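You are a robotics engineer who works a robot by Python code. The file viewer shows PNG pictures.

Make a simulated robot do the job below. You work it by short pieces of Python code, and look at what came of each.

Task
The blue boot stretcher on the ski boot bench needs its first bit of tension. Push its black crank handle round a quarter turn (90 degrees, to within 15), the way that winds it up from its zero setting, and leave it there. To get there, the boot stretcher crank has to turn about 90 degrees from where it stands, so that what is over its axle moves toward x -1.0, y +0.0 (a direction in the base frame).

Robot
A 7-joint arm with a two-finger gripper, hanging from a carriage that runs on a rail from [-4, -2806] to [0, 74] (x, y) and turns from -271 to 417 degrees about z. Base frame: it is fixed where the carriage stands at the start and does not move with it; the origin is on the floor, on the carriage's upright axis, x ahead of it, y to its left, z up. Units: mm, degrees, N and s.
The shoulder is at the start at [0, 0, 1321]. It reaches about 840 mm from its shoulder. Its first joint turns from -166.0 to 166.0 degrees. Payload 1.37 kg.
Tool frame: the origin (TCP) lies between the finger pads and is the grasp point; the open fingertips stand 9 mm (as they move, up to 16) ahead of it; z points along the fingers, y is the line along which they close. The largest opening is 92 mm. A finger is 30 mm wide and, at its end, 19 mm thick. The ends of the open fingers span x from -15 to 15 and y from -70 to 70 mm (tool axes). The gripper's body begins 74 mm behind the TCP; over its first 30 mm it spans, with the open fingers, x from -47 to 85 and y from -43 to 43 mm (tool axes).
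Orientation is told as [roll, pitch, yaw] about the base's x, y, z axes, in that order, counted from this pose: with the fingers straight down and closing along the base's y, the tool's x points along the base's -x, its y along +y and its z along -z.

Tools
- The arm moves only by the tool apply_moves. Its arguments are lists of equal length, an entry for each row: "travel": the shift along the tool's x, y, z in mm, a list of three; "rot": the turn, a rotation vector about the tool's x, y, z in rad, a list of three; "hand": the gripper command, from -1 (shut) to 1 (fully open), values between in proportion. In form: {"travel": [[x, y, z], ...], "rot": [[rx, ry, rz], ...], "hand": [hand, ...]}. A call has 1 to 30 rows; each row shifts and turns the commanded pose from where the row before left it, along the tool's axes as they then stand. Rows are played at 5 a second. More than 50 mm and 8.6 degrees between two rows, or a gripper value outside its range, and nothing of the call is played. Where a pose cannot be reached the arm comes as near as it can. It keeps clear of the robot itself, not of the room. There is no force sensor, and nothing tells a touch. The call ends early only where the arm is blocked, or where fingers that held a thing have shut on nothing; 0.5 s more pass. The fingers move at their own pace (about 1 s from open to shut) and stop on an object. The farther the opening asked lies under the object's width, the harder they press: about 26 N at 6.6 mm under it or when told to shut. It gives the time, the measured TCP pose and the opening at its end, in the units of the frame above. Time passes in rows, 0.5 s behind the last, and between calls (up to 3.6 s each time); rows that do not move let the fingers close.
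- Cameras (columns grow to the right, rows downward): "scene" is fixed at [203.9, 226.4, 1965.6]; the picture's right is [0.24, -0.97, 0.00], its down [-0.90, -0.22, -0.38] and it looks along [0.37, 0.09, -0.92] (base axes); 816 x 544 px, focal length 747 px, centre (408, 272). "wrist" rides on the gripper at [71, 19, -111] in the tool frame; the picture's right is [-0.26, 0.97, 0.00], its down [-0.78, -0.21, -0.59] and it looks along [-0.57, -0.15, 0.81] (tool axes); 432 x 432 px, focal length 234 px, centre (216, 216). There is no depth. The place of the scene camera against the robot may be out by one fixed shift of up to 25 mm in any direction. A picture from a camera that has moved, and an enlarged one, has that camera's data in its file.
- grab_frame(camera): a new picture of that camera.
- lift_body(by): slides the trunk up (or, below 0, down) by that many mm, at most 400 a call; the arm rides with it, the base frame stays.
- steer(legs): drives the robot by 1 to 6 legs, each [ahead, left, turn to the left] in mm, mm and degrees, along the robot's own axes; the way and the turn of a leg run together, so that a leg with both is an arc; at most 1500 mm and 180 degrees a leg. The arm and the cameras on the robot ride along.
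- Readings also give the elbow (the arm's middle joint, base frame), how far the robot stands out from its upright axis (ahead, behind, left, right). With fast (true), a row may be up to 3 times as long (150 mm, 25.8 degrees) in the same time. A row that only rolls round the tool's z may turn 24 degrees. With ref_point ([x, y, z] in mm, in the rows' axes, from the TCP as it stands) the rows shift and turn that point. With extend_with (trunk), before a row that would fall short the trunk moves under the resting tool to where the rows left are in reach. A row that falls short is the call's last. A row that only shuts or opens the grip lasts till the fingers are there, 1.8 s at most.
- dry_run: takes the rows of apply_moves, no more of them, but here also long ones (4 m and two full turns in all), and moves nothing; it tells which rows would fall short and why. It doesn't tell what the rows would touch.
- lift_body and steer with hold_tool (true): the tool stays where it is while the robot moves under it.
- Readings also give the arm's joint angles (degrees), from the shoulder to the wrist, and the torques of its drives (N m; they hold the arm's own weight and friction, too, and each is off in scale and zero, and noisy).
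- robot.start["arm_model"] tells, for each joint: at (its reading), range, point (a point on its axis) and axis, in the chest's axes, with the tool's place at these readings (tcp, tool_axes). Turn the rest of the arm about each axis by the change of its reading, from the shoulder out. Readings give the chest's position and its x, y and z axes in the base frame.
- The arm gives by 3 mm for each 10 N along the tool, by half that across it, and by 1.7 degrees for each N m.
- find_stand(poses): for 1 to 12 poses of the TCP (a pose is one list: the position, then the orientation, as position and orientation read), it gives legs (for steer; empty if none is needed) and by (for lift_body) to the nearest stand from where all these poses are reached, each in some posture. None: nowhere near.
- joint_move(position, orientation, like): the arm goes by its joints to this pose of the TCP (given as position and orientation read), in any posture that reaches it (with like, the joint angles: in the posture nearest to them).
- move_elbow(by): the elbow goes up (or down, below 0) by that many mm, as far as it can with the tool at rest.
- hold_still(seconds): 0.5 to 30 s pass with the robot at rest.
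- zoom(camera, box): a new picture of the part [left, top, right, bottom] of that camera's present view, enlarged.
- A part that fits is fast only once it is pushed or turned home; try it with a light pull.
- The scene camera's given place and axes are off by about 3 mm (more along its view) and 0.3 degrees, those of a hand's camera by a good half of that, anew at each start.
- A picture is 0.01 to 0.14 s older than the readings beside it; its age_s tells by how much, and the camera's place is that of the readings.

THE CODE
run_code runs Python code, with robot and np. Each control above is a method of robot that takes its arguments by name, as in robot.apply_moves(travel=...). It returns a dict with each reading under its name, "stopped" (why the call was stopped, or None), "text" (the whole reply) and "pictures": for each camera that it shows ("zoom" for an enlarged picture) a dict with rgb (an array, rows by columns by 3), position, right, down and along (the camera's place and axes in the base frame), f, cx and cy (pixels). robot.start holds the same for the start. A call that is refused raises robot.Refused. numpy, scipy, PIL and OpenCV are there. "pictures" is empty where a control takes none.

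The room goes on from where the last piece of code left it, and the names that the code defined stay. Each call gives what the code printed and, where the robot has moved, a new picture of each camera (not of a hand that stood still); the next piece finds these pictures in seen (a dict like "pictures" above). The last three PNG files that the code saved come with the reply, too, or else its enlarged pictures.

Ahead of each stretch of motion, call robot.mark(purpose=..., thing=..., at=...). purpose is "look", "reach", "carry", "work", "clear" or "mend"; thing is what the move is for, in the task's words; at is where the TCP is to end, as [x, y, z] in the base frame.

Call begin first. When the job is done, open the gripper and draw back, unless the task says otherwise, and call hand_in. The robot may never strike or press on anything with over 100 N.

Request:
begin()

```text
The code runs in /workdir/runs/start0.
t: 0.0
position: [113.3, 276.1, 1000.0]
orientation: [0.0, 0.1, 0.0]
gripper_width: 91.1
joint angles: [-79.4, -49.7, 93.3, 71.6, 0.0, -115.2, 79.4]
joint torques: [-0.29, 4.49, 9.39, 4.63, -1.1, -0.01, -0.1]
elbow: [1.6, 13.1, 1133.0]
trunk travel left (down, up): [-359.0, 301.0]
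robot x, y, heading: [1.3, 1.5, -0.1]
stands out: [333.0, 94.0, 348.0, 193.0]
chest position: [0.2, -0.4, 1320.6]
chest axes: [[1.0, 0.0, 0.0], [0.0, 1.0, 0.0], [0.0, 0.0, 1.0]]
at 0 s; pictures: scene, wrist
```

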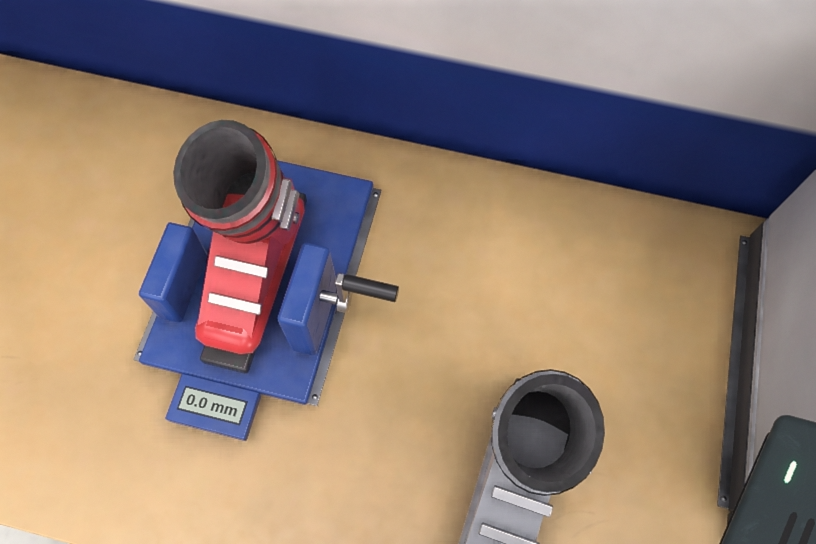

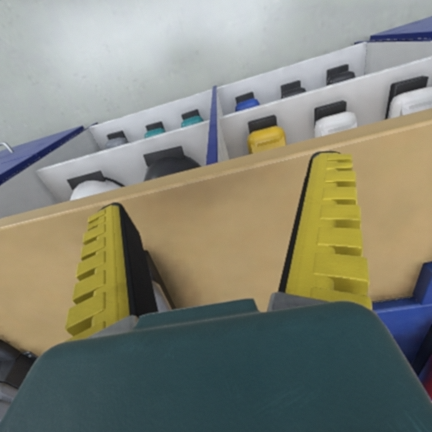

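```python
print(robot.start.keys())
print(robot.start['arm_model'])
for k,v in robot.start['pictures'].items():
    print(k,{a:b for a,b in v.items() if a!='rgb'})
z=robot.zoom(camera='scene',box=[280,230,416,350])
z2=robot.zoom(camera='scene',box=[110,100,450,460])
print({a:b for a,b in z['pictures']['zoom'].items() if a!='rgb'}, z['pictures']['zoom']['rgb'].shape)
```

```text
dict_keys(['stopped', 'text', 't', 'position', 'orientation', 'gripper_width', 'joint angles', 'joint torques', 'elbow', 'trunk travel left (down, up)', 'robot x, y, heading', 'stands out', 'chest position', 'chest axes', 'pictures', 'arm_model'])
{'at': [-79.43, -49.66, 93.27, 71.57, 0.0, -115.16, 79.43], 'range': [[-164.0, 164.0], [-66.0, 124.0], [-26.0, 95.0], [2.0, 147.0], [-164.0, 164.0], [-115.0, 115.0], [-172.0, 172.0]], 'point': [[0.0, 0.0, 98.3], [0.0, 0.0, 0.0], [-21.8, -116.8, -100.9], [2.6, 13.8, -189.6], [20.8, 111.4, -181.7], [113.0, 276.5, -97.4], [113.0, 276.5, -167.4]], 'axis': [[0.0, 0.0, -1.0], [0.983, -0.1834, 0.0], [0.983, -0.1834, 0.0], [0.983, -0.1834, 0.0], [0.166, 0.8897, 0.4253], [0.983, -0.1834, 0.0], [0.0, 0.0001, -1.0]], 'slides': [False, False, False, False, False, False, False], 'tcp': [113.0, 276.6, -320.4], 'tool_axes': [[-1.0, 0.0001, 0.0], [0.0001, 1.0, 0.0001], [0.0, 0.0001, -1.0]]}
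scene {'position': array([ 203.9,  226.4, 1965.6]), 'right': array([ 0.2408, -0.9706,  0.    ]), 'down': array([-0.896 , -0.2223, -0.3844]), 'along': array([ 0.3731,  0.0926, -0.9232]), 'f': 747.3, 'cx': 408.0, 'cy': 272.0, 'age_s': 0.028}
wrist {'position': array([  41.3,  294.8, 1109.9]), 'right': array([0.2627, 0.9649, 0.0017]), 'down': array([ 0.7789, -0.2131,  0.5898]), 'along': array([ 0.5694, -0.1535, -0.8076]), 'f': 233.7, 'cx': 216.0, 'cy': 216.0, 'age_s': 0.02}
{'position': array([ 203.9,  226.4, 1965.6]), 'right': array([ 0.2408, -0.9706,  0.    ]), 'down': array([-0.896 , -0.2223, -0.3844]), 'along': array([ 0.3731,  0.0926, -0.9232]), 'f': 3387.8, 'cx': 680.0, 'cy': 190.4, 'age_s': 0.028} (544, 816, 3)
at 0 s; pictures: 002_zoom.png, 003_zoom.png
```

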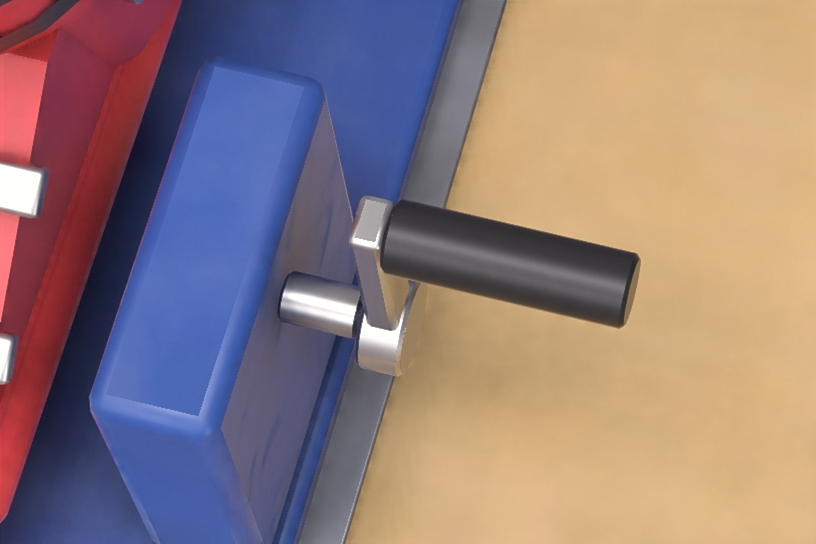

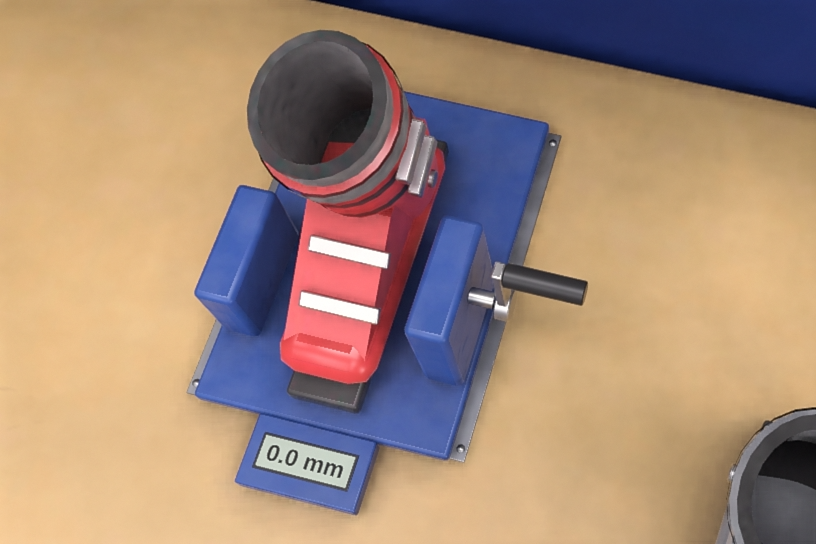

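```python
from PIL import Image
S=robot.start['pictures']['scene'];W=robot.start['pictures']['wrist']
def ray(c,u,v):
    d=np.array(c['along'])+np.array(c['right'])*(u-c['cx'])/c['f']+np.array(c['down'])*(v-c['cy'])/c['f']
    return np.array(c['position'],float),d/np.linalg.norm(d)
def onz(c,u,v,z):
    p,d=ray(c,u,v);return p+d*(z-p[2])/d[2]
def proj(c,P):
    q=np.array(P,float)-c['position'];w=q@c['along']
    return np.array([c['cx']+c['f']*(q@c['right'])/w,c['cy']+c['f']*(q@c['down'])/w])
def tri(*rs):
    A=np.zeros((3,3));b=np.zeros(3)
    for p,d in rs:
        M=np.eye(3)-np.outer(d,d);A+=M;b+=M@p
    X=np.linalg.solve(A,b)
    return X,[np.linalg.norm(np.cross(X-p,d)) for p,d in rs]
Z1=z['pictures']['zoom'];Z2=z2['pictures']['zoom']
a=robot.zoom(camera='wrist',box=[300,220,432,400])['pictures']['zoom']
b=robot.zoom(camera='wrist',box=[0,0,432,432])['pictures']['zoom']
c=robot.zoom(camera='scene',box=[0,340,306,544])['pictures']['zoom']
for q in (a,b,c): print(q['rgb'].shape,q['f'],q['cx'],q['cy'])
```

```text
(432, 432, 3) 560.8 -86.4 -9.6
(432, 432, 3) 233.7 216.0 216.0
(544, 816, 3) 1992.8 1088.0 -181.3
at 0 s; pictures: 004_zoom.png, 005_zoom.png, 006_zoom.png
```

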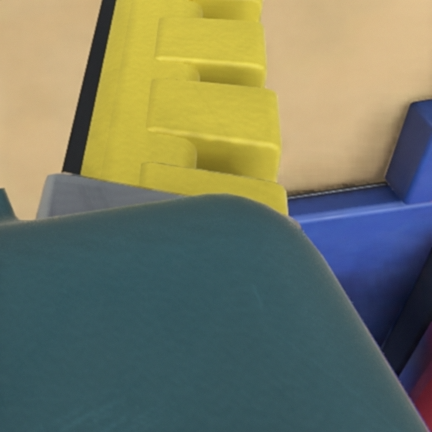

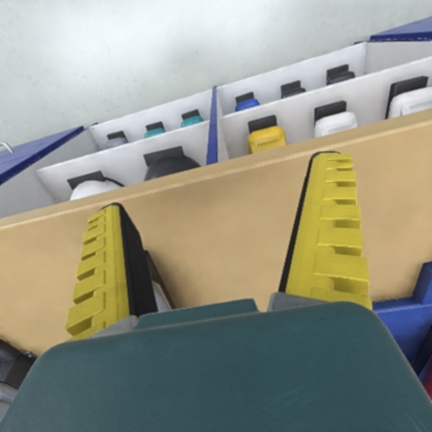

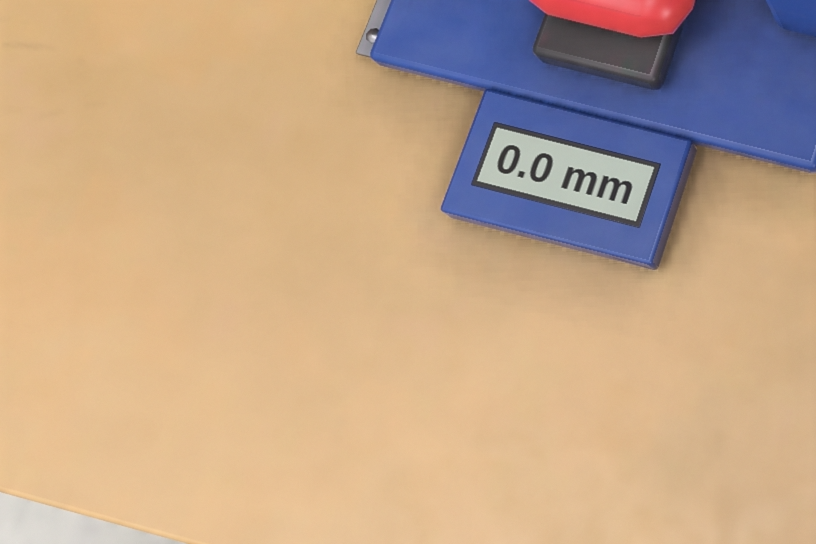

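```python
print(tri(ray(c,657,269),ray(a,412,102)))
print(tri(ray(c,696,148),ray(a,386,182)))
for h in (750,800,850,900):
    print(h,onz(c,0,490,h).round(),onz(c,200,542,h).round(),onz(W,0,227,h).round(),onz(W,432,120,h).round(),onz(W,200,178,h).round())
for h in (850,900,950,1000,1050):
    print(h,'handle',onz(Z1,392,237,h).round(),onz(Z1,630,290,h).round(),'axle',onz(Z1,287,297,h).round(),onz(Z1,408,328,h).round())
```

```text
(array([328.23964754, 492.2205476 , 903.70959837]), [np.float64(0.6502271670622914), np.float64(0.6502271670624504)])
(array([394.39701552, 490.86444555, 907.86444881]), [np.float64(0.09442524295179387), np.float64(0.09442524295176673)])
750 [134. 859. 750.] [136. 735. 750.] [ 209. -191.  750.] [210. 578. 750.] [210. 221. 750.]
800 [137. 833. 800.] [139. 714. 800.] [ 185. -124.  800.] [187. 539. 800.] [187. 231. 800.]
850 [140. 807. 850.] [142. 693. 850.] [162. -56. 850.] [163. 500. 850.] [163. 242. 850.]
900 [143. 781. 900.] [144. 672. 900.] [139.  11. 900.] [140. 460. 900.] [140. 252. 900.]
850 handle [613. 433. 850.] [614. 346. 850.] axle [582. 463. 850.] [581. 418. 850.]
900 handle [594. 424. 900.] [595. 341. 900.] axle [565. 452. 900.] [564. 410. 900.]
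950 handle [576. 415. 950.] [577. 336. 950.] axle [548. 442. 950.] [547. 401. 950.]
1000 handle [ 558.  405. 1000.] [ 559.  330. 1000.] axle [ 531.  431. 1000.] [ 530.  393. 1000.]
1050 handle [ 539.  396. 1050.] [ 540.  325. 1050.] axle [ 514.  420. 1050.] [ 513.  384. 1050.]
at 0 s; pictures: none, as the robot has not moved
```

```python
Z3=robot.zoom(camera='scene',box=[260,280,396,371])['pictures']['zoom']
Z4=robot.zoom(camera='scene',box=[312,264,402,324])['pictures']['zoom']
Z5=robot.zoom(camera='scene',box=[240,340,376,431])['pictures']['zoom']
for q in (Z3,Z4,Z5): print(q['rgb'].shape,q['f'],q['cx'],q['cy'])
```

```text
(544, 816, 3) 4467.5 886.2 -47.8
(544, 816, 3) 6775.6 870.4 72.5
(544, 816, 3) 4467.5 1005.8 -406.5
at 0 s; pictures: 007_zoom.png, 008_zoom.png, 009_zoom.png
```

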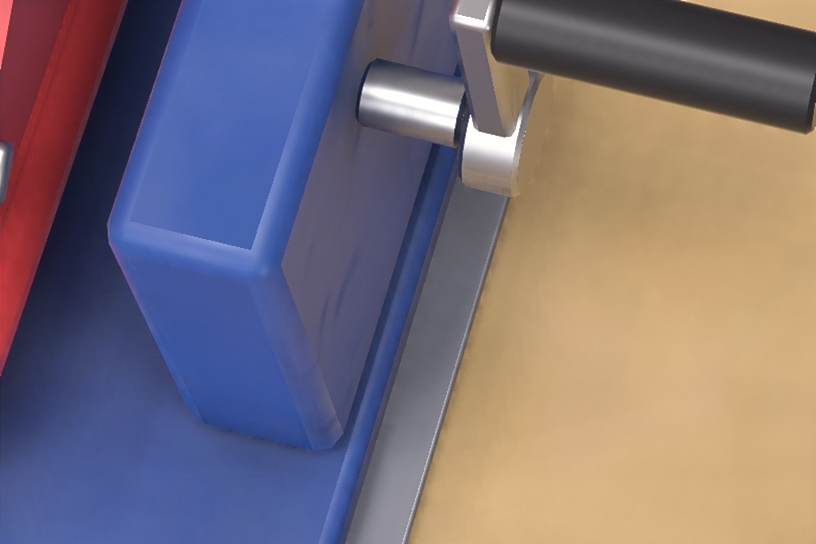

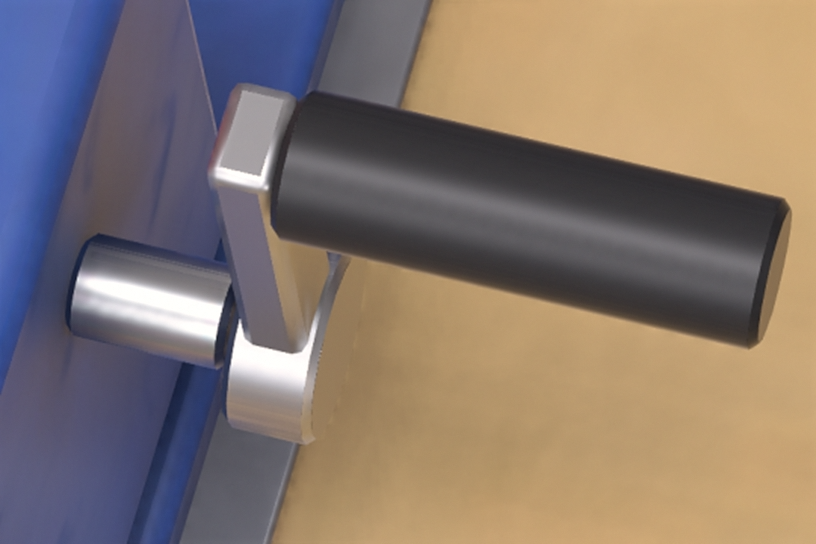

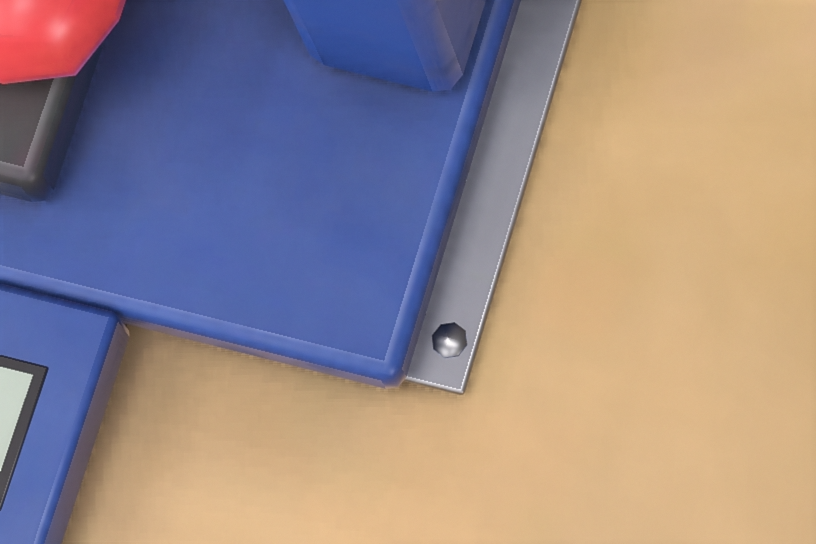

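```python
def ony(c,u,v,y):
    p,d=ray(c,u,v);return p+d*(y-p[1])/d[1]
np.set_printoptions(precision=1,suppress=True)
print('flange',onz(Z5,464,391,900),onz(Z2,561,135,900),onz(Z2,188,392,900))
for zp in (915,925,935):
    B=onz(Z3,343,432,zp);print('block bottom',B)
    yb=B[1]
    print(' top',ony(Z3,282,265,yb),ony(Z1,326,100,yb))
    A=ony(Z4,87,284,yb);print(' axle',A)
    H=onz(Z4,335,347,A[2]);print(' hub outer',H)
    Hi=onz(Z4,232,425,A[2]-5);Ho=onz(Z4,312,443,A[2]-5);print(' hub faces',Hi,Ho)
    ym=(Hi[1]+Ho[1])/2
    print(' arm top',ony(Z4,252,132,ym),'arm front top',ony(Z4,240,190,ym),'arm front bottom',ony(Z4,270,346,ym))
    h0=ony(Z4,297,164,ym-5.5);print(' handle root',h0,'end',onz(Z4,772,273,h0[2]))
    print(' dia',152/Z4['f']*((h0-S['position'])@S['along']))
```

```text
flange [401.5 409.7 900. ] [764.8 410.2 900. ] [402.2 690.8 900. ]
block bottom [473.6 429.8 915. ]
 top [ 475.2  429.8 1037.8] [ 582.2  429.8 1036.9]
 axle [ 530.1  429.8 1004.3]
 hub outer [ 529.3  390.5 1004.3]
 hub faces [515.2 403.1 999.3] [515.3 390.6 999.3]
 arm top [ 530.3  396.9 1084.4] arm front top [ 523.   396.9 1080.4] arm front bottom [ 521.   396.9 1022.3]
 handle root [ 531.1  391.4 1073.9] end [ 531.3  321.9 1073.9]
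 dia 21.549232688689305
block bottom [471.  427.9 925. ]
 top [ 472.6  427.9 1046.6] [ 578.6  427.9 1045.7]
 axle [ 527.   427.9 1013.4]
 hub outer [ 526.2  389.  1013.4]
 hub faces [ 512.2  401.4 1008.4] [ 512.3  389.  1008.4]
 arm top [ 527.3  395.2 1092.7] arm front top [ 519.9  395.2 1088.7] arm front bottom [ 518.   395.2 1031.3]
 handle root [ 527.9  389.7 1082.6] end [ 528.1  321.  1082.6]
 dia 21.338376805275995
block bottom [468.5 425.9 935. ]
 top [ 470.   425.9 1055.4] [ 575.   425.9 1054.5]
 axle [ 523.8  425.9 1022.6]
 hub outer [ 523.1  387.4 1022.6]
 hub faces [ 509.3  399.8 1017.6] [ 509.4  387.5 1017.6]
 arm top [ 524.2  393.6 1101.1] arm front top [ 516.9  393.6 1097.1] arm front bottom [ 515.   393.6 1040.2]
 handle root [ 524.7  388.1 1091.3] end [ 524.9  320.1 1091.3]
 dia 21.127520921862693
at 0 s; pictures: none, as the robot has not moved
```

```python
from scipy.spatial.transform import Rotation as Rot, Slerp
R0=np.diag([-1.,1,-1])
def Rof(o): return Rot.from_euler('xyz',o,degrees=True).as_matrix()@R0
def oof(R): return Rot.from_matrix(R@R0.T).as_euler('xyz',degrees=True)
def Rt(t):
    t=np.radians(t);zz=np.array([np.sin(t),0,-np.cos(t)]);xx=np.array([0,-1.,0])
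    return np.column_stack([xx,np.cross(zz,xx),zz])
def rows(p,R,poses):
    tr=[];ro=[];ha=[]
    for q,Q,h in poses:
        tr.append((R.T@(np.array(q)-p)).tolist());ro.append(Rot.from_matrix(R.T@Q).as_rotvec().tolist());ha.append(float(h))
        p,R=np.array(q,float),Q
    return dict(travel=tr,rot=ro,hand=ha)
def hw(w): return w/46-1
p0=np.array(robot.start['position']);Rs=Rof(robot.start['orientation'])
Hc=np.array([528,352,1082.]);Ax=Hc-[0,0,70]
for t0,t1 in ((45,45),(35,60),(30,60)):
    pre=Hc-Rt(t0)[:,2]*85
    sl=Slerp([0,1],Rot.from_matrix([Rs,Rt(t0)]))
    P=[(p0+(pre-p0)*s,sl(s).as_matrix(),0.3) for s in np.linspace(0,1,13)[1:]]
    P+=[(Hc,Rt(t0),0.3)]
    for an in np.linspace(0,90,10)[1:]:
        P.append((Ax+70*np.array([-np.sin(np.radians(an)),0,np.cos(np.radians(an))]),Rt(t0+(t1-t0)*an/90),0))
    P.append((P[-1][0]-Rt(t1)[:,2]*110,Rt(t1),1))
    print(t0,t1,robot.dry_run(**rows(p0,Rs,P))['text'])
print('grey boot cuff',onz(S,548,432,1190),onz(S,492,432,1190),onz(S,460,544,920),onz(S,480,535,1030))
```

```text
45 45 would fall short: row 1, 2, 3, 4, 5, 6 (row 1: joint 3, 6 at its end (1 is at the shoulder); short by 21.0 mm and 5.0 degrees; another posture of the arm reaches the last pose; with extend_with the robot looks for a place from which the rows are in reach)
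35 60 would fall short: row 1, 2, 3, 4, 5, 6, 7 (row 1: joint 3, 6 at its end (1 is at the shoulder); short by 20.0 mm and 5.0 degrees; another posture of the arm reaches the last pose; with extend_with the robot looks for a place from which the rows are in reach)
30 60 would fall short: row 1, 2, 3, 4, 5, 6, 7 (row 1: joint 3, 6 at its end (1 is at the shoulder); short by 21.0 mm and 5.0 degrees; another posture of the arm reaches the last pose; with extend_with the robot looks for a place from which the rows are in reach)
grey boot cuff [ 378.5  120.9 1190. ] [ 364.6  177.  1190. ] [266.6 171.5 920. ] [ 275.5  156.4 1030. ]
at 0 s; pictures: scene, wrist
```

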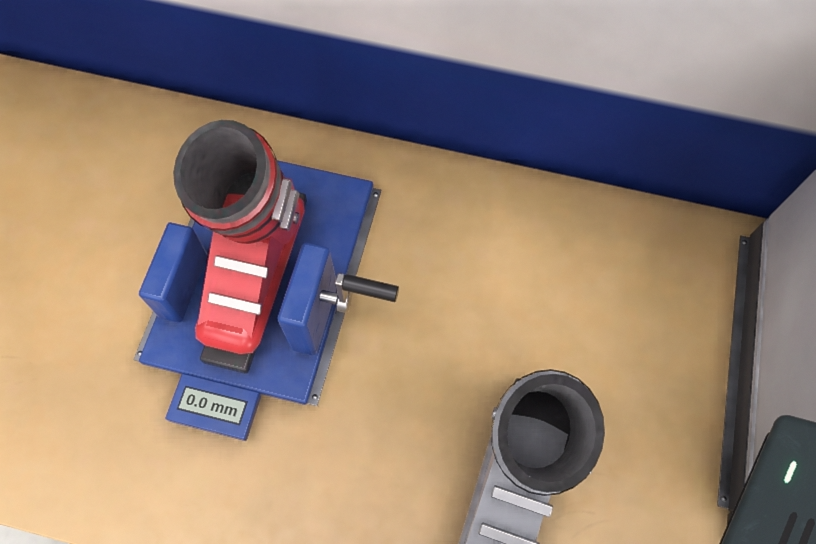

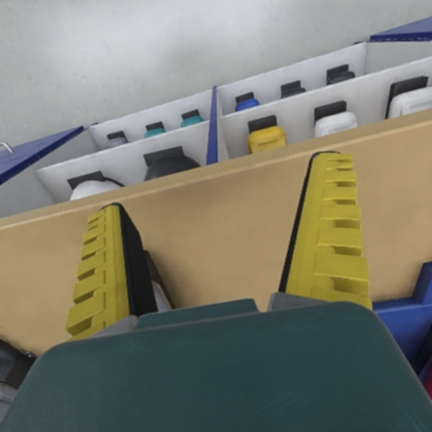

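```python
from scipy.optimize import least_squares
M=robot.start['arm_model'];q0=np.array(M['at']);rng=np.array(M['range']);chest=np.array(robot.start['chest position'])
def fk(q,ch=None):
    ch=chest if ch is None else ch
    R=np.eye(3);t=np.zeros(3);pts=[]
    for i in range(7):
        ax=np.array(M['axis'][i]);ax/=np.linalg.norm(ax);pt=np.array(M['point'][i])
        pts.append(R@pt+t+ch)
        Ri=Rot.from_rotvec(ax*np.radians(q[i]-q0[i])).as_matrix()
        t=R@(pt-Ri@pt)+t;R=R@Ri
    return R@np.array(M['tcp'])+t+ch,R@np.array(M['tool_axes']).T,np.array(pts)
def ik(p,R,qi):
    def f(q):
        a_,B,_=fk(q);return np.r_[a_-p,Rot.from_matrix(B@R.T).as_rotvec()*400,(q-qi)*0.02]
    r=least_squares(f,np.clip(qi,rng[:,0]+.5,rng[:,1]-.5),bounds=(rng[:,0],rng[:,1]));return r.x,np.linalg.norm(r.fun[:6])
T0,T1=40,60
pre=Hc-Rt(T0)[:,2]*85
qp,e=ik(pre,Rt(T0),q0);print(qp,e)
for s in np.linspace(0,1,13):
    q=q0+(qp-q0)*s;p,R,pts=fk(q);print(p,oof(R),R[:,2].round(2),pts[3],pts[5])
q=qp
for an in (0,30,60,90):
    q,e=ik(Ax+70*np.array([-np.sin(np.radians(an)),0,np.cos(np.radians(an))]),Rt(T0+(T1-T0)*an/90),q);print(an,q,round(e,1),fk(q)[2][[3,5]].ravel())
P=[(fk(q0+(qp-q0)*s)[0],fk(q0+(qp-q0)*s)[1],0.3) for s in np.linspace(0,1,17)[1:]]
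print(robot.dry_run(**rows(p0,Rs,P))['text'])
```

```text
[-53.   20.7  66.9  26.5 -30.9 -87.6 -43.1] 0.018459480891506497
[ 113.2  276.2 1000.2] [ 0.  0. -0.] [ 0.  0. -1.] [   2.8   13.4 1131. ] [ 113.2  276.1 1223.2]
[137.9 292.8 999.6] [ 1.3 -3.   6.9] [ 0.1  0.  -1. ] [   6.9   29.2 1128.1] [ 127.   286.5 1222.3]
[ 164.3  308.3 1001.2] [ 1.4 -6.3 13.9] [ 0.1  0.1 -1. ] [  12.4   45.2 1126.6] [ 141.9  296.8 1222.8]
[ 192.2  322.3 1005.2] [ 0.5 -9.7 21.1] [ 0.1  0.1 -1. ] [  19.3   61.3 1126.8] [ 157.7  306.9 1224.9]
[ 221.5  334.6 1011.4] [ -1.7 -12.9  28.6] [ 0.2  0.1 -1. ] [  27.4   77.1 1128.5] [ 174.5  316.4 1228.7]
[ 251.8  345.  1020.1] [ -5.1 -15.6  36.5] [ 0.3  0.1 -1. ] [  36.9   92.4 1132. ] [ 192.2  325.3 1234.1]
[ 283.1  353.3 1031.2] [ -9.5 -17.4  44.7] [ 0.3  0.1 -0.9] [  47.5  107.  1137.1] [ 210.6  333.2 1241.2]
[ 315.   359.4 1044.8] [-14.7 -18.   53.1] [ 0.4  0.1 -0.9] [  59.2  120.7 1144. ] [ 229.8  340.  1249.9]
[ 347.2  363.1 1060.7] [-20.4 -17.2  61.5] [ 0.4  0.1 -0.9] [  71.8  133.4 1152.6] [ 249.5  345.6 1260.4]
[ 379.4  364.2 1079. ] [-26.1 -15.   69.6] [ 0.5  0.1 -0.9] [  85.2  144.7 1162.8] [ 269.5  349.7 1272.4]
[ 411.4  362.8 1099.5] [-31.4 -11.3  77.2] [ 0.6  0.1 -0.8] [  99.1  154.5 1174.7] [ 289.8  352.2 1286.1]
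[ 442.8  358.7 1122.3] [-36.1  -6.2  84. ] [ 0.6  0.  -0.8] [ 113.4  162.7 1188.2] [ 310.   353.  1301.3]
[ 473.3  352.  1147.1] [-40.  -0.  90.] [ 0.6  0.  -0.8] [ 127.8  169.2 1203.1] [ 330.1  352.  1318. ]
0 [-48.3  28.3  53.6  20.3 -29.8 -75.2 -41. ] 0.0 [ 155.5  173.6 1196.2  384.7  352.  1252.9]
30 [-52.5  14.1  59.3  29.6 -36.9 -74.  -36.4] 0.0 [ 120.3  156.3 1158.6  330.9  352.  1225.7]
60 [-56.1   4.4  59.   35.7 -45.2 -69.6 -29.1] 0.0 [  93.4  138.1 1126.6  288.6  352.  1180.2]
90 [-57.6   0.7  53.5  37.4 -55.  -63.2 -19. ] 0.0 [  79.9  125.  1101.7  264.9  352.  1123.6]
every row is in reach
at 0 s; pictures: scene, wrist
```

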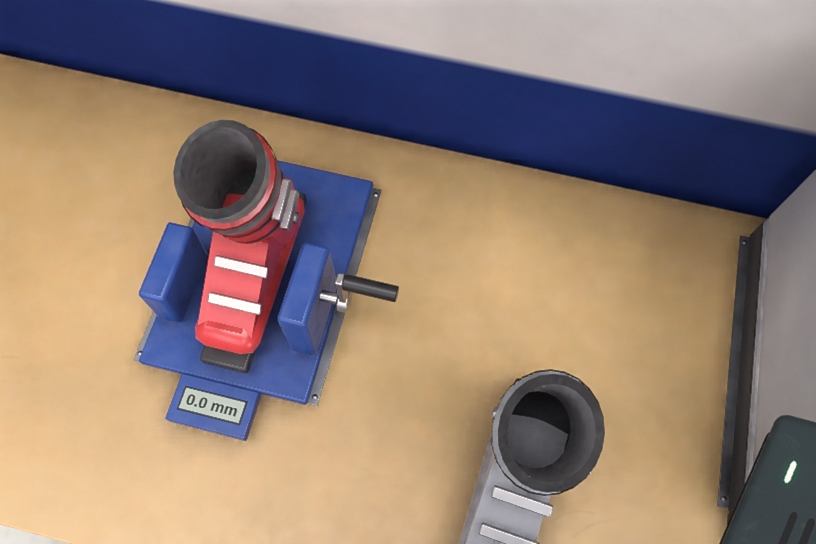

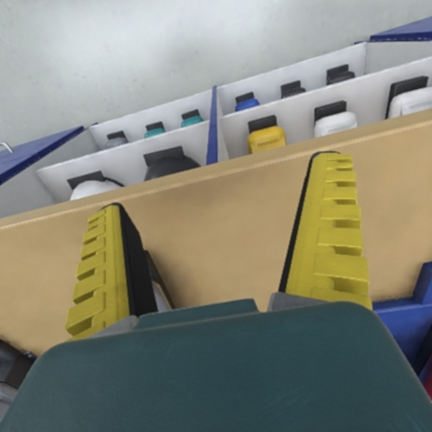

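```python
def prof(n,k=2):
    w=np.ones(n)
    for i in range(k): w[i]=w[-1-i]=(i+1)/(k+1)
    return np.cumsum(w)/w.sum()
P=[]
for s in prof(16):
    p,R,_=fk(q0+(qp-q0)*s);P.append((p,Rot.from_matrix(R).as_matrix(),1+(hw(70)-1)*s))
P[-1]=(pre,Rt(T0),hw(70))
rw=rows(p0,Rs,P)
print(np.linalg.norm(rw['travel'],axis=1).max(),np.degrees(np.linalg.norm(rw['rot'],axis=1)).max())
d=robot.dry_run(**rw)['text'];print(d)
if d.startswith('every'):
    robot.mark(purpose='reach',thing='black crank handle',at=pre.tolist())
    r=robot.apply_moves(**rw);print(r['text'])
```

```text
33.59800175612294 7.8933445792007015
every row is in reach
t: 3.6
position: [472.3, 351.5, 1147.8]
orientation: [-40.0, -0.1, 90.0]
gripper_width: 72.0
joint angles: [-53.1, 20.3, 69.5, 23.4, -30.9, -86.9, -42.5]
joint torques: [-0.58, 12.35, 10.67, 5.16, -1.62, 0.74, -0.08]
elbow: [125.6, 168.2, 1210.0]
joints allow a turn about the tool's z of: [220.0, -130.0]
trunk travel left (down, up): [-359.0, 301.0]
robot x, y, heading: [1.3, 1.5, -0.1]
stands out: [522.0, 94.0, 436.0, 94.0]
chest position: [0.2, -0.5, 1320.6]
chest axes: [[1.0, 0.0, 0.0], [0.0, 1.0, -0.0001], [0.0, 0.0001, 1.0]]
at 4 s; pictures: scene, wrist
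```

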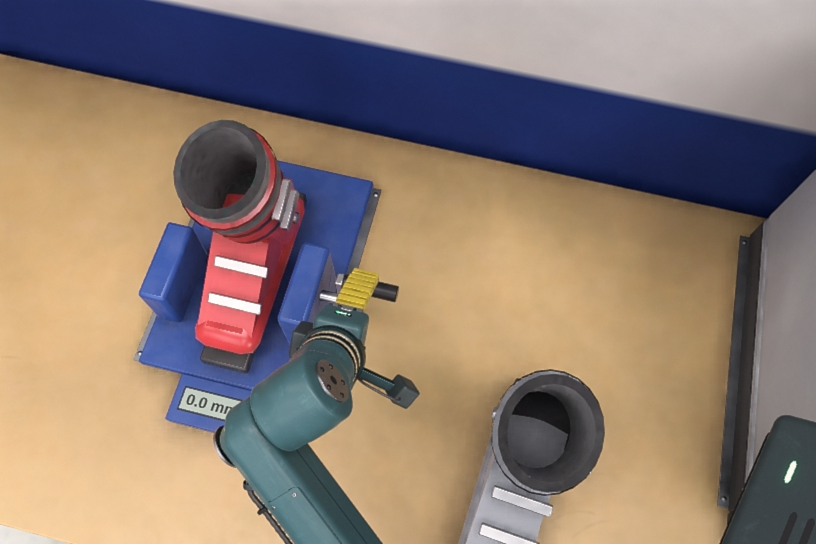

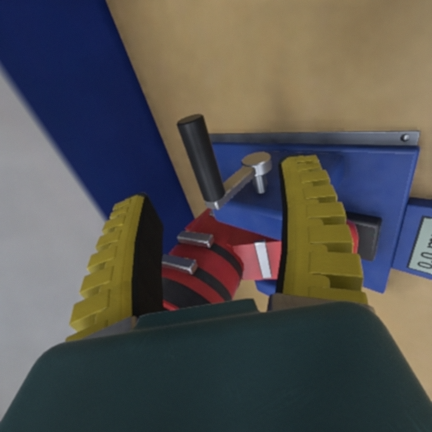

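```python
W1=seen['wrist'];S1=seen['scene']
Y1=robot.zoom(camera='wrist',box=[165,105,285,225])['pictures']['zoom']
Y2=robot.zoom(camera='scene',box=[300,255,436,346])['pictures']['zoom']
Y3=robot.zoom(camera='wrist',box=[332,115,432,215])['pictures']['zoom']
for q in (Y1,Y2,Y3): print(q['position'],q['f'],q['cx'],q['cy'])
for n,X in (('end',[528.1,321,1082.6]),('root',[527.9,389.7,1082.6]),('hub',[526.2,389,1013.4]),('axle',[527,427.9,1013.4])): print(n,proj(Y1,X))
```

```text
[ 387.1  278.6 1219.9] 841.2 183.6 399.6
[ 203.9  226.4 1965.6] 4467.5 647.1 101.6
[ 387.1  278.6 1219.9] 1009.4 -501.1 436.3
end [146.6  43.4]
root [221.5 306.1]
hub [359.3 185.3]
axle [374.  292.5]
at 4 s; pictures: 019_zoom.png, 020_zoom.png, 021_zoom.png
```

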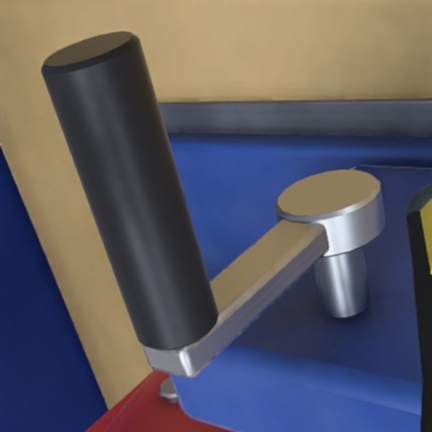

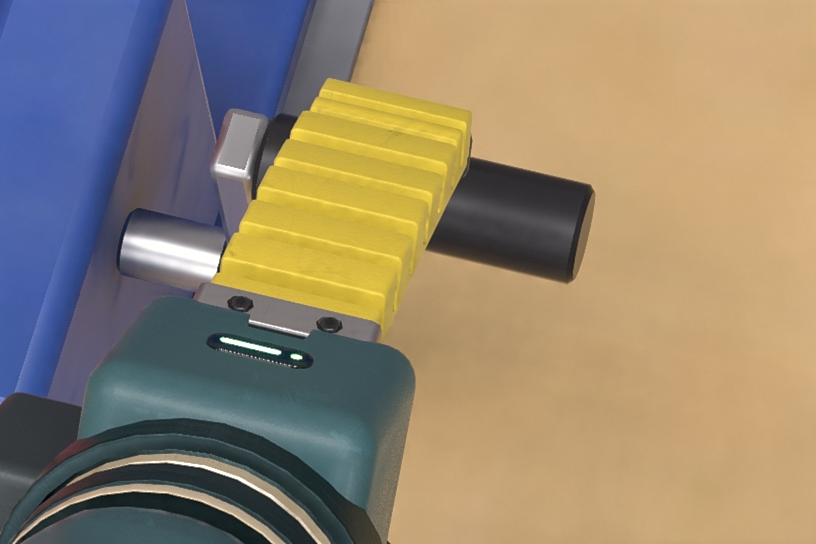

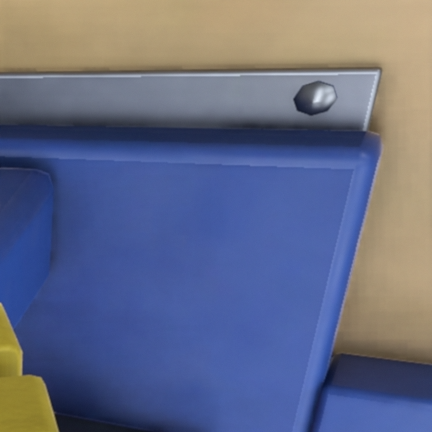

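```python
obs={'end':[(Z4,775,273),(Y1,89,50)],'hub':[(Z4,335,347),(Y1,329,193)],'root':[(Z4,297,164),(Y1,177,325)],'axle':[(Z4,87,284),(Y1,346,303)],
'fl':[(Z5,464,391),(Y3,381,68)],'screw':[(Z5,450,340),(Y3,316,98)],'dc':[(c,657,269),(a,412,102)],'dj':[(Z5,130,330),(a,386,182),(Y3,333,354)]}
pc=np.array(r['position']);Rc=Rof(r['orientation'])
names=list(obs)
def sh(cam,d):
    if cam['position'][2]>1900:
        cam=dict(cam);cam['position']=cam['position']+d
    return cam
def res(x,wf=1):
    d=x[:3];o=[]
    for i,n in enumerate(names):
        X=x[3+3*i:6+3*i]
        for cam,u,v in obs[n]:
            p,dd=ray(sh(cam,d),u,v);o+=list(np.cross(X-p,dd)*(0.5 if n in('dc','dj') else 1))
    for (u,v),xx in (((328,79),-14),((471,112),14)):
        p,dd=ray(sh(Y2,d),u,v);o+=list(wf*0.4*np.cross(pc+Rc@[xx,-55,12]-p,dd))
    return np.r_[o,d/15]
x0=np.r_[0,0,0,np.concatenate([tri(*[ray(*o) for o in obs[n]])[0] for n in names])]
for wf in (0,1):
    f=least_squares(res,x0,args=(wf,));print('shift',f.x[:3],'cost',f.cost)
    for i,n in enumerate(names): print(' ',n,f.x[3+3*i:6+3*i],x0[3+3*i:6+3*i])
    print(np.sqrt(np.diag(np.linalg.inv(f.jac.T@f.jac)))[:9],f.fun[-9:])
```

```text
shift [ 0.3 -4.4 17.9] cost 1.9195175421004487
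  end [ 529.3  316.6 1098.1] [ 520.2  316.3 1105.4]
  hub [ 528.3  385.4 1026.3] [ 521.9  383.8 1032.2]
  root [ 529.   385.6 1098.5] [ 522.5  384.1 1102.3]
  axle [ 529.1  424.4 1026.5] [ 523.7  422.6 1030.5]
  fl [404.8 408.2 900.4] [404.4 412.1 889.1]
  screw [416.  415.  902.1] [415.6 418.6 892.1]
  dc [330.6 493.2 902.1] [328.2 492.2 903.7]
  dj [399.3 491.8 904.5] [397.6 491.4 905.1]
[2.1 1.2 8.5 2.6 1.  2.9 2.6 1.9 4.1] [-0.   0.   0.  -0.   0.  -0.   0.  -0.3  1.2]
shift [-0.1 -4.5 20.3] cost 2.1309769489418486
  end [ 530.   316.8 1097.5] [ 520.2  316.3 1105.4]
  hub [ 529.   385.8 1025.4] [ 521.9  383.8 1032.2]
  root [ 529.6  386.1 1098. ] [ 522.5  384.1 1102.3]
  axle [ 529.8  425.  1025.6] [ 523.7  422.6 1030.5]
  fl [404.9 408.6 899.5] [404.4 412.1 889.1]
  screw [416.2 415.4 901.2] [415.6 418.6 892.1]
  dc [330.6 493.5 902.1] [328.2 492.2 903.7]
  dj [399.4 492.1 904.4] [397.6 491.4 905.1]
[2.  1.1 7.  2.3 1.  2.6 2.3 1.7 3.7] [ 0.1  0.3  0.1 -0.4  0.3 -0.1 -0.  -0.3  1.4]
at 4 s; pictures: none, as the robot has not moved
```

```python
shift=f.x[:3].copy()
Hc=np.array([529.6,350,1097.8]);DEEP=3
g=Hc+Rt(T0)[:,2]*DEEP
P=[(pre+(g-pre)*s,Rt(T0),hw(70-28*s)) for s in prof(6)]
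robot.mark(purpose='reach',thing='black crank handle',at=g.tolist())
r=robot.apply_moves(**rows(pc,Rc,P));print(r['text'])
Y4=robot.zoom(camera='wrist',box=[130,90,330,290])['pictures']['zoom']
Y5=robot.zoom(camera='scene',box=[300,235,436,326])['pictures']['zoom']
for i,n in enumerate(names[:4]): print(n,proj(Y4,f.x[3+3*i:6+3*i]))
```

```text
t: 5.3
position: [532.5, 351.2, 1094.4]
orientation: [-39.9, 0.1, 89.9]
gripper_width: 43.4
joint angles: [-47.9, 30.3, 55.3, 16.8, -29.6, -75.4, -41.4]
joint torques: [-0.3, 13.79, 11.07, 5.51, -1.58, 0.65, -0.15]
elbow: [158.4, 174.3, 1206.5]
joints allow a turn about the tool's z of: [210.0, -130.0]
trunk travel left (down, up): [-359.0, 301.0]
robot x, y, heading: [1.3, 1.5, -0.1]
stands out: [570.0, 94.0, 440.0, 94.0]
chest position: [0.2, -0.4, 1320.6]
chest axes: [[1.0, 0.0, 0.0], [0.0, 1.0, 0.0], [0.0, 0.0, 1.0]]
end [150.3 134.3]
hub [335.8 222.4]
root [220.4 353.2]
axle [342.6 301.2]
at 5 s; pictures: scene, wrist, 023_zoom.png, 024_zoom.png
```

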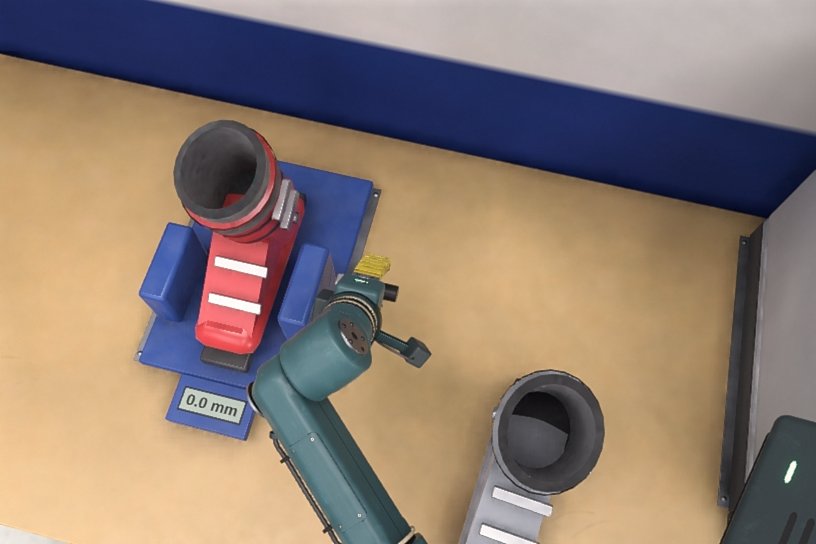

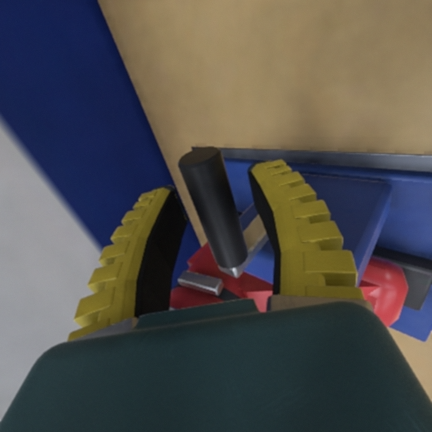

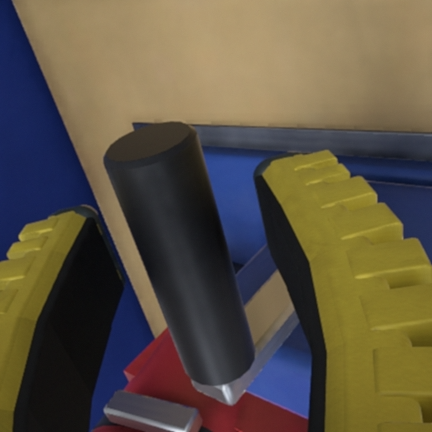

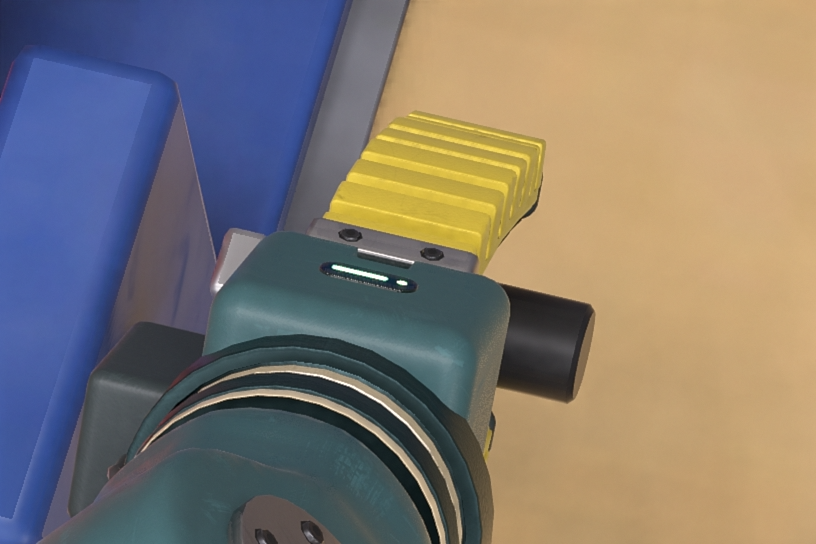

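```python
obs['end'].append((Y4,149,141));obs['root'].append((Y4,221,361))
obs['flb']=[(Z2,561,135),(Y4,132,122)];obs['screw']=obs['screw']
names=list(obs)
x0=np.r_[0,0,0,np.concatenate([tri(*[ray(*o) for o in obs[n]])[0] for n in names])]
f=least_squares(res,x0,args=(1,));print('shift',f.x[:3],'cost',f.cost)
X={n:f.x[3+3*i:6+3*i] for i,n in enumerate(names)};print(X)
print(tri(ray(Y4,149,141),ray(Y1,89,50)))
pg=np.array(r['position']);Rg=Rof(r['orientation'])
mid=(X['end']+X['root'])/2
print('handle in tool',Rg.T@(mid-pg),'radius',X['root']-X['hub'])
print('dia',np.hypot(195-104,132-158)/Y4['f']*((X['end']-Y4['position'])@Y4['along']),152/Z4['f']*((mid-S['position']-f.x[:3])@S['along']))
```

```text
shift [ 0.2 -4.5 18. ] cost 3.8425981888029215
{'end': array([ 528.5,  316.6, 1099.4]), 'hub': array([ 528.2,  385.3, 1026.5]), 'root': array([ 527.7,  385.2, 1100.2]), 'axle': array([ 529. ,  424.3, 1026.6]), 'fl': array([404.8, 408.2, 900.4]), 'screw': array([416. , 414.9, 902.1]), 'dc': array([330.5, 493.1, 902.2]), 'dj': array([399.2, 491.8, 904.5]), 'flb': array([771.2, 407.2, 906.6])}
(array([ 523.6,  315.1, 1103.4]), [np.float64(0.3284926356374591), np.float64(0.3284926356376471)])
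handle in tool [ 0.3 -0.1 -7. ] radius [-0.5 -0.  73.8]
dia 20.521263111989835 21.283206684227743
at 5 s; pictures: none, as the robot has not moved
```

```python
RAD=71.5
H0=np.array([528.1,pg[1],1099.8]);Ax=H0-[0,0,RAD]
off=Rg.T@(H0-pg);print(off)
def arc(an):
    R=Rt(T0+(T1-T0)*an/90);h=Ax+RAD*np.array([-np.sin(np.radians(an)),0,np.cos(np.radians(an))])
    return h-R@off,R
G=hw(19)
P=[(*arc(90*s),G) for s in prof(16)]
rw=rows(pg,Rg,P)
d=robot.dry_run(**rw)['text'];print(d)
if d.startswith('every'):
    r1=robot.apply_moves(travel=[[0,0,0]],rot=[[0,0,0]],hand=[G]);print(r1['text'])
    if 18<r1['gripper_width']<24 and not r1['stopped']:
        robot.mark(purpose='work',thing='black crank handle',at=P[-1][0].tolist())
        r=robot.apply_moves(**rw);print(r['text']);print('aim',P[-1][0])
        Y6=robot.zoom(camera='wrist',box=[110,90,310,290])['pictures']['zoom']
        Y7=robot.zoom(camera='scene',box=[140,240,446,444])['pictures']['zoom']
```

```text
[ 0.  -0.1 -7. ]
every row is in reach
t: 6.0
position: [532.5, 351.2, 1094.3]
orientation: [-39.9, 0.1, 89.9]
gripper_width: 20.3
joint angles: [-47.9, 30.2, 55.4, 16.9, -29.6, -75.4, -41.4]
joint torques: [-0.3, 14.21, 10.76, 5.31, -1.64, 0.6, -0.09]
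elbow: [158.8, 173.2, 1210.0]
joints allow a turn about the tool's z of: [210.0, -130.0]
trunk travel left (down, up): [-359.0, 301.0]
robot x, y, heading: [1.3, 1.5, -0.1]
stands out: [562.0, 94.0, 440.0, 94.0]
chest position: [0.2, -0.4, 1320.6]
chest axes: [[1.0, 0.0, 0.0], [0.0, 1.0, 0.0], [0.0, 0.0, 1.0]]
t: 9.5
position: [463.5, 350.7, 1025.3]
orientation: [-60.1, -0.1, 89.9]
gripper_width: 20.5
joint angles: [-57.0, -0.1, 58.1, 34.3, -54.6, -63.1, -19.8]
joint torques: [-0.24, 9.9, 10.04, 4.96, -1.5, 0.39, -0.09]
elbow: [82.3, 125.5, 1111.5]
joints allow a turn about the tool's z of: [200.0, -160.0]
trunk travel left (down, up): [-359.0, 301.0]
robot x, y, heading: [1.3, 1.5, -0.1]
stands out: [488.0, 94.0, 419.0, 94.0]
chest position: [0.4, -0.3, 1320.6]
chest axes: [[1.0, 0.0, 0.0002], [0.0, 1.0, 0.0001], [-0.0002, -0.0001, 1.0]]
aim [ 462.6  351.2 1024.7]
at 10 s; pictures: scene, wrist, 029_zoom.png, 030_zoom.png
```

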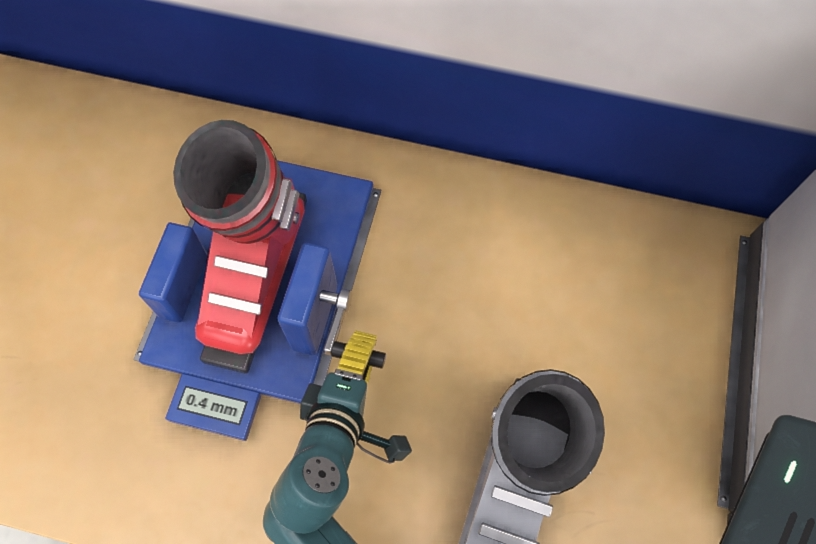

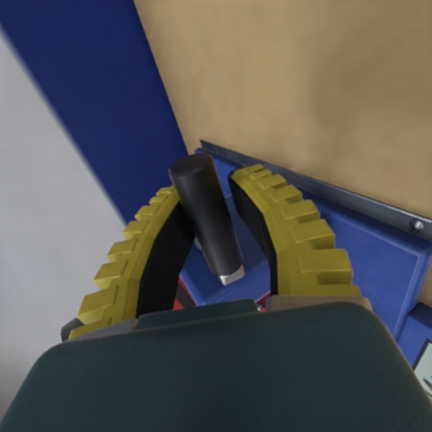

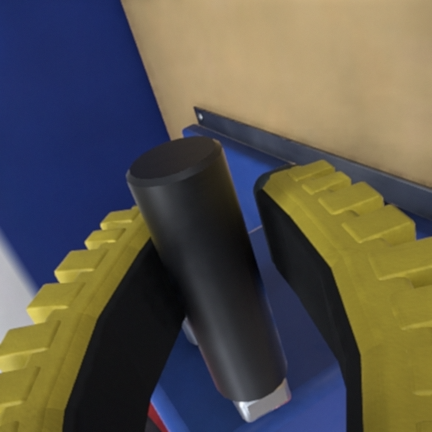

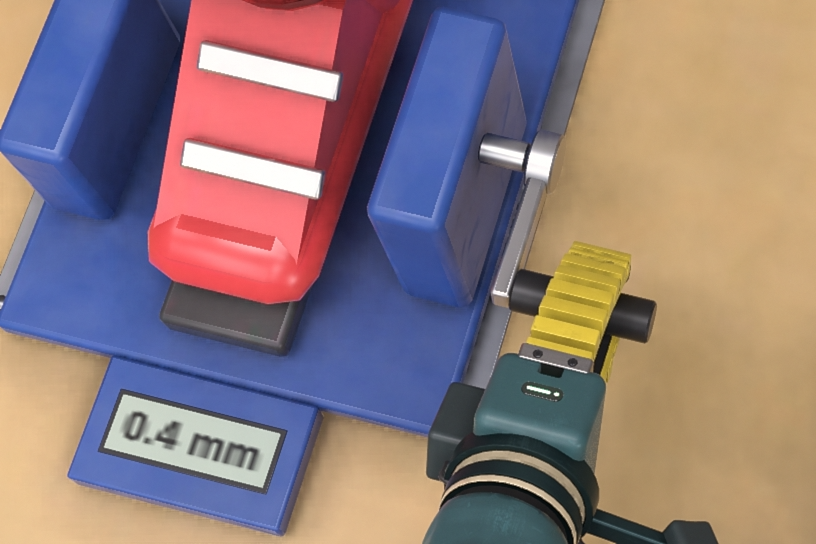

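```python
shift=f.x[:3]
E,e=tri(ray(sh(Y7,shift),652,321),ray(Y6,174,159));print(E,e)
def ang(P_): return np.degrees(np.arctan2(X['hub'][0]-P_[0],P_[2]-X['hub'][2]))
print('turned',ang(E)-ang(X['end']))
pe=np.array(r['position']);Re=Rof(r['orientation'])
out=pe-Re[:,2]*100+[0,0,15]
P=[(pe,Re,hw(45))]+[(pe-Re[:,2]*100*s+np.array([0,0,15])*s*s,Re,hw(45+47*min(1,s*1.2))) for s in prof(6)]
rw=rows(pe,Re,P);rw['rot']=[[0,0,0]]*len(P);rw['travel'][0]=[0,0,0]
print(robot.dry_run(**rw)['text'],out)
```

```text
[ 458.3  317.6 1033.9] [np.float64(0.7597538507019826), np.float64(0.75975385070187)]
turned 84.1443295127456
every row is in reach [ 376.8  350.8 1090.1]
at 10 s; pictures: scene, wrist
```

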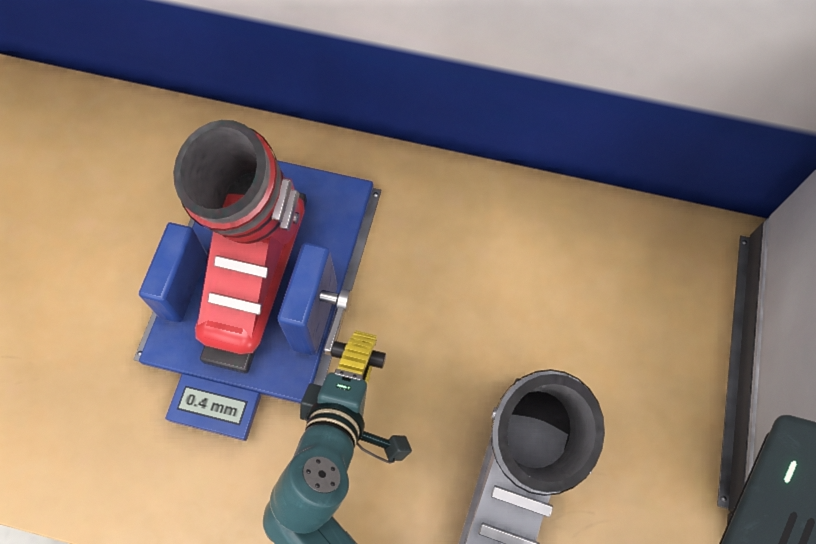

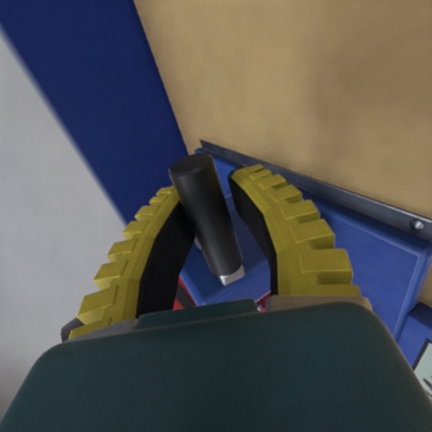

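```python
Y8=robot.zoom(camera='scene',box=[285,283,421,374])['pictures']['zoom']
from PIL import ImageDraw
im=Image.fromarray(Y8['rgb']);dr=ImageDraw.Draw(im)
cam=sh(Y8,shift)
for hubz in (1029.5,):
    hub=onz(sh(Z4,shift),335,347,hubz);e0=onz(sh(Z4,shift),775,273,1099.5)
    for an in (70,80,90,100):
        Q=hub+Rot.from_euler('y',-an,degrees=True).apply(e0-hub);u,v=proj(cam,Q);print(an,Q,u,v,proj(Y6,Q))
        dr.ellipse([u-2,v-2,u+2,v+2],fill='red');dr.text((u+25,v-5),str(an),fill='black')
im.save('chk.png')
```

```text
70 [ 461.8  316.2 1055. ] 600.0002577910915 421.83838524117505 [ 76.  188.2]
80 [ 458.4  316.2 1043.3] 597.5281680025828 451.94181719634224 [131.2 168.4]
90 [ 457.   316.2 1031.2] 597.5562774220842 473.04705505613066 [183.6 146. ]
100 [ 457.8  316.2 1019. ] 600.0037939893756 484.747221784809 [229.4 122.6]
at 10 s; pictures: chk.png
```

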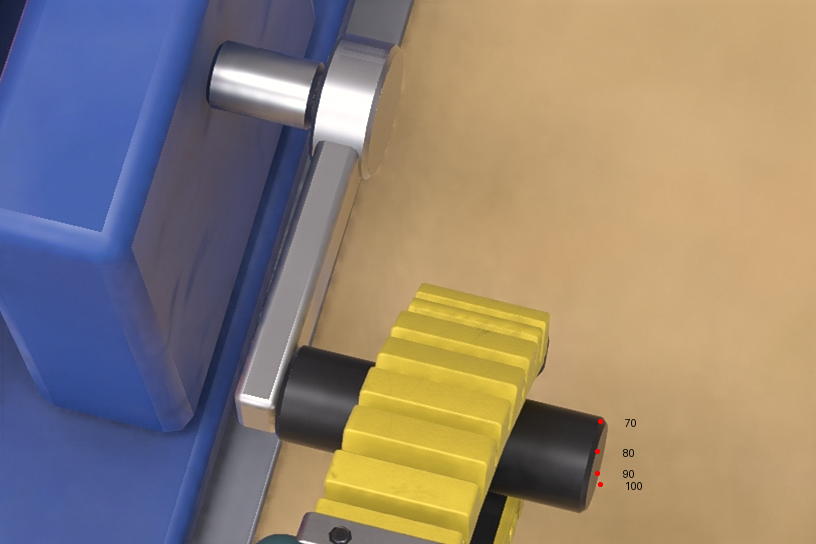

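```python
robot.mark(purpose='clear',thing='black crank handle',at=out.tolist())
r=robot.apply_moves(**rw);print(r['text'])
Y9=robot.zoom(camera='scene',box=[285,283,421,374])['pictures']['zoom']
Y10=robot.zoom(camera='wrist',box=[150,90,290,230])['pictures']['zoom']
```

```text
t: 11.7
position: [376.0, 350.0, 1089.0]
orientation: [-60.3, 0.1, 90.3]
gripper_width: 91.9
joint angles: [-67.4, -13.5, 70.5, 47.3, -54.9, -78.2, -24.2]
joint torques: [-0.93, 9.32, 10.08, 4.86, -1.82, 0.43, -0.07]
elbow: [43.8, 103.6, 1112.6]
joints allow a turn about the tool's z of: [200.0, -150.0]
trunk travel left (down, up): [-359.0, 301.0]
robot x, y, heading: [1.3, 1.5, -0.1]
stands out: [416.0, 94.0, 417.0, 114.0]
chest position: [0.2, -0.5, 1320.6]
chest axes: [[1.0, 0.0, 0.0], [0.0, 1.0, -0.0001], [0.0, 0.0001, 1.0]]
at 12 s; pictures: scene, wrist, 036_zoom.png, 037_zoom.png
```

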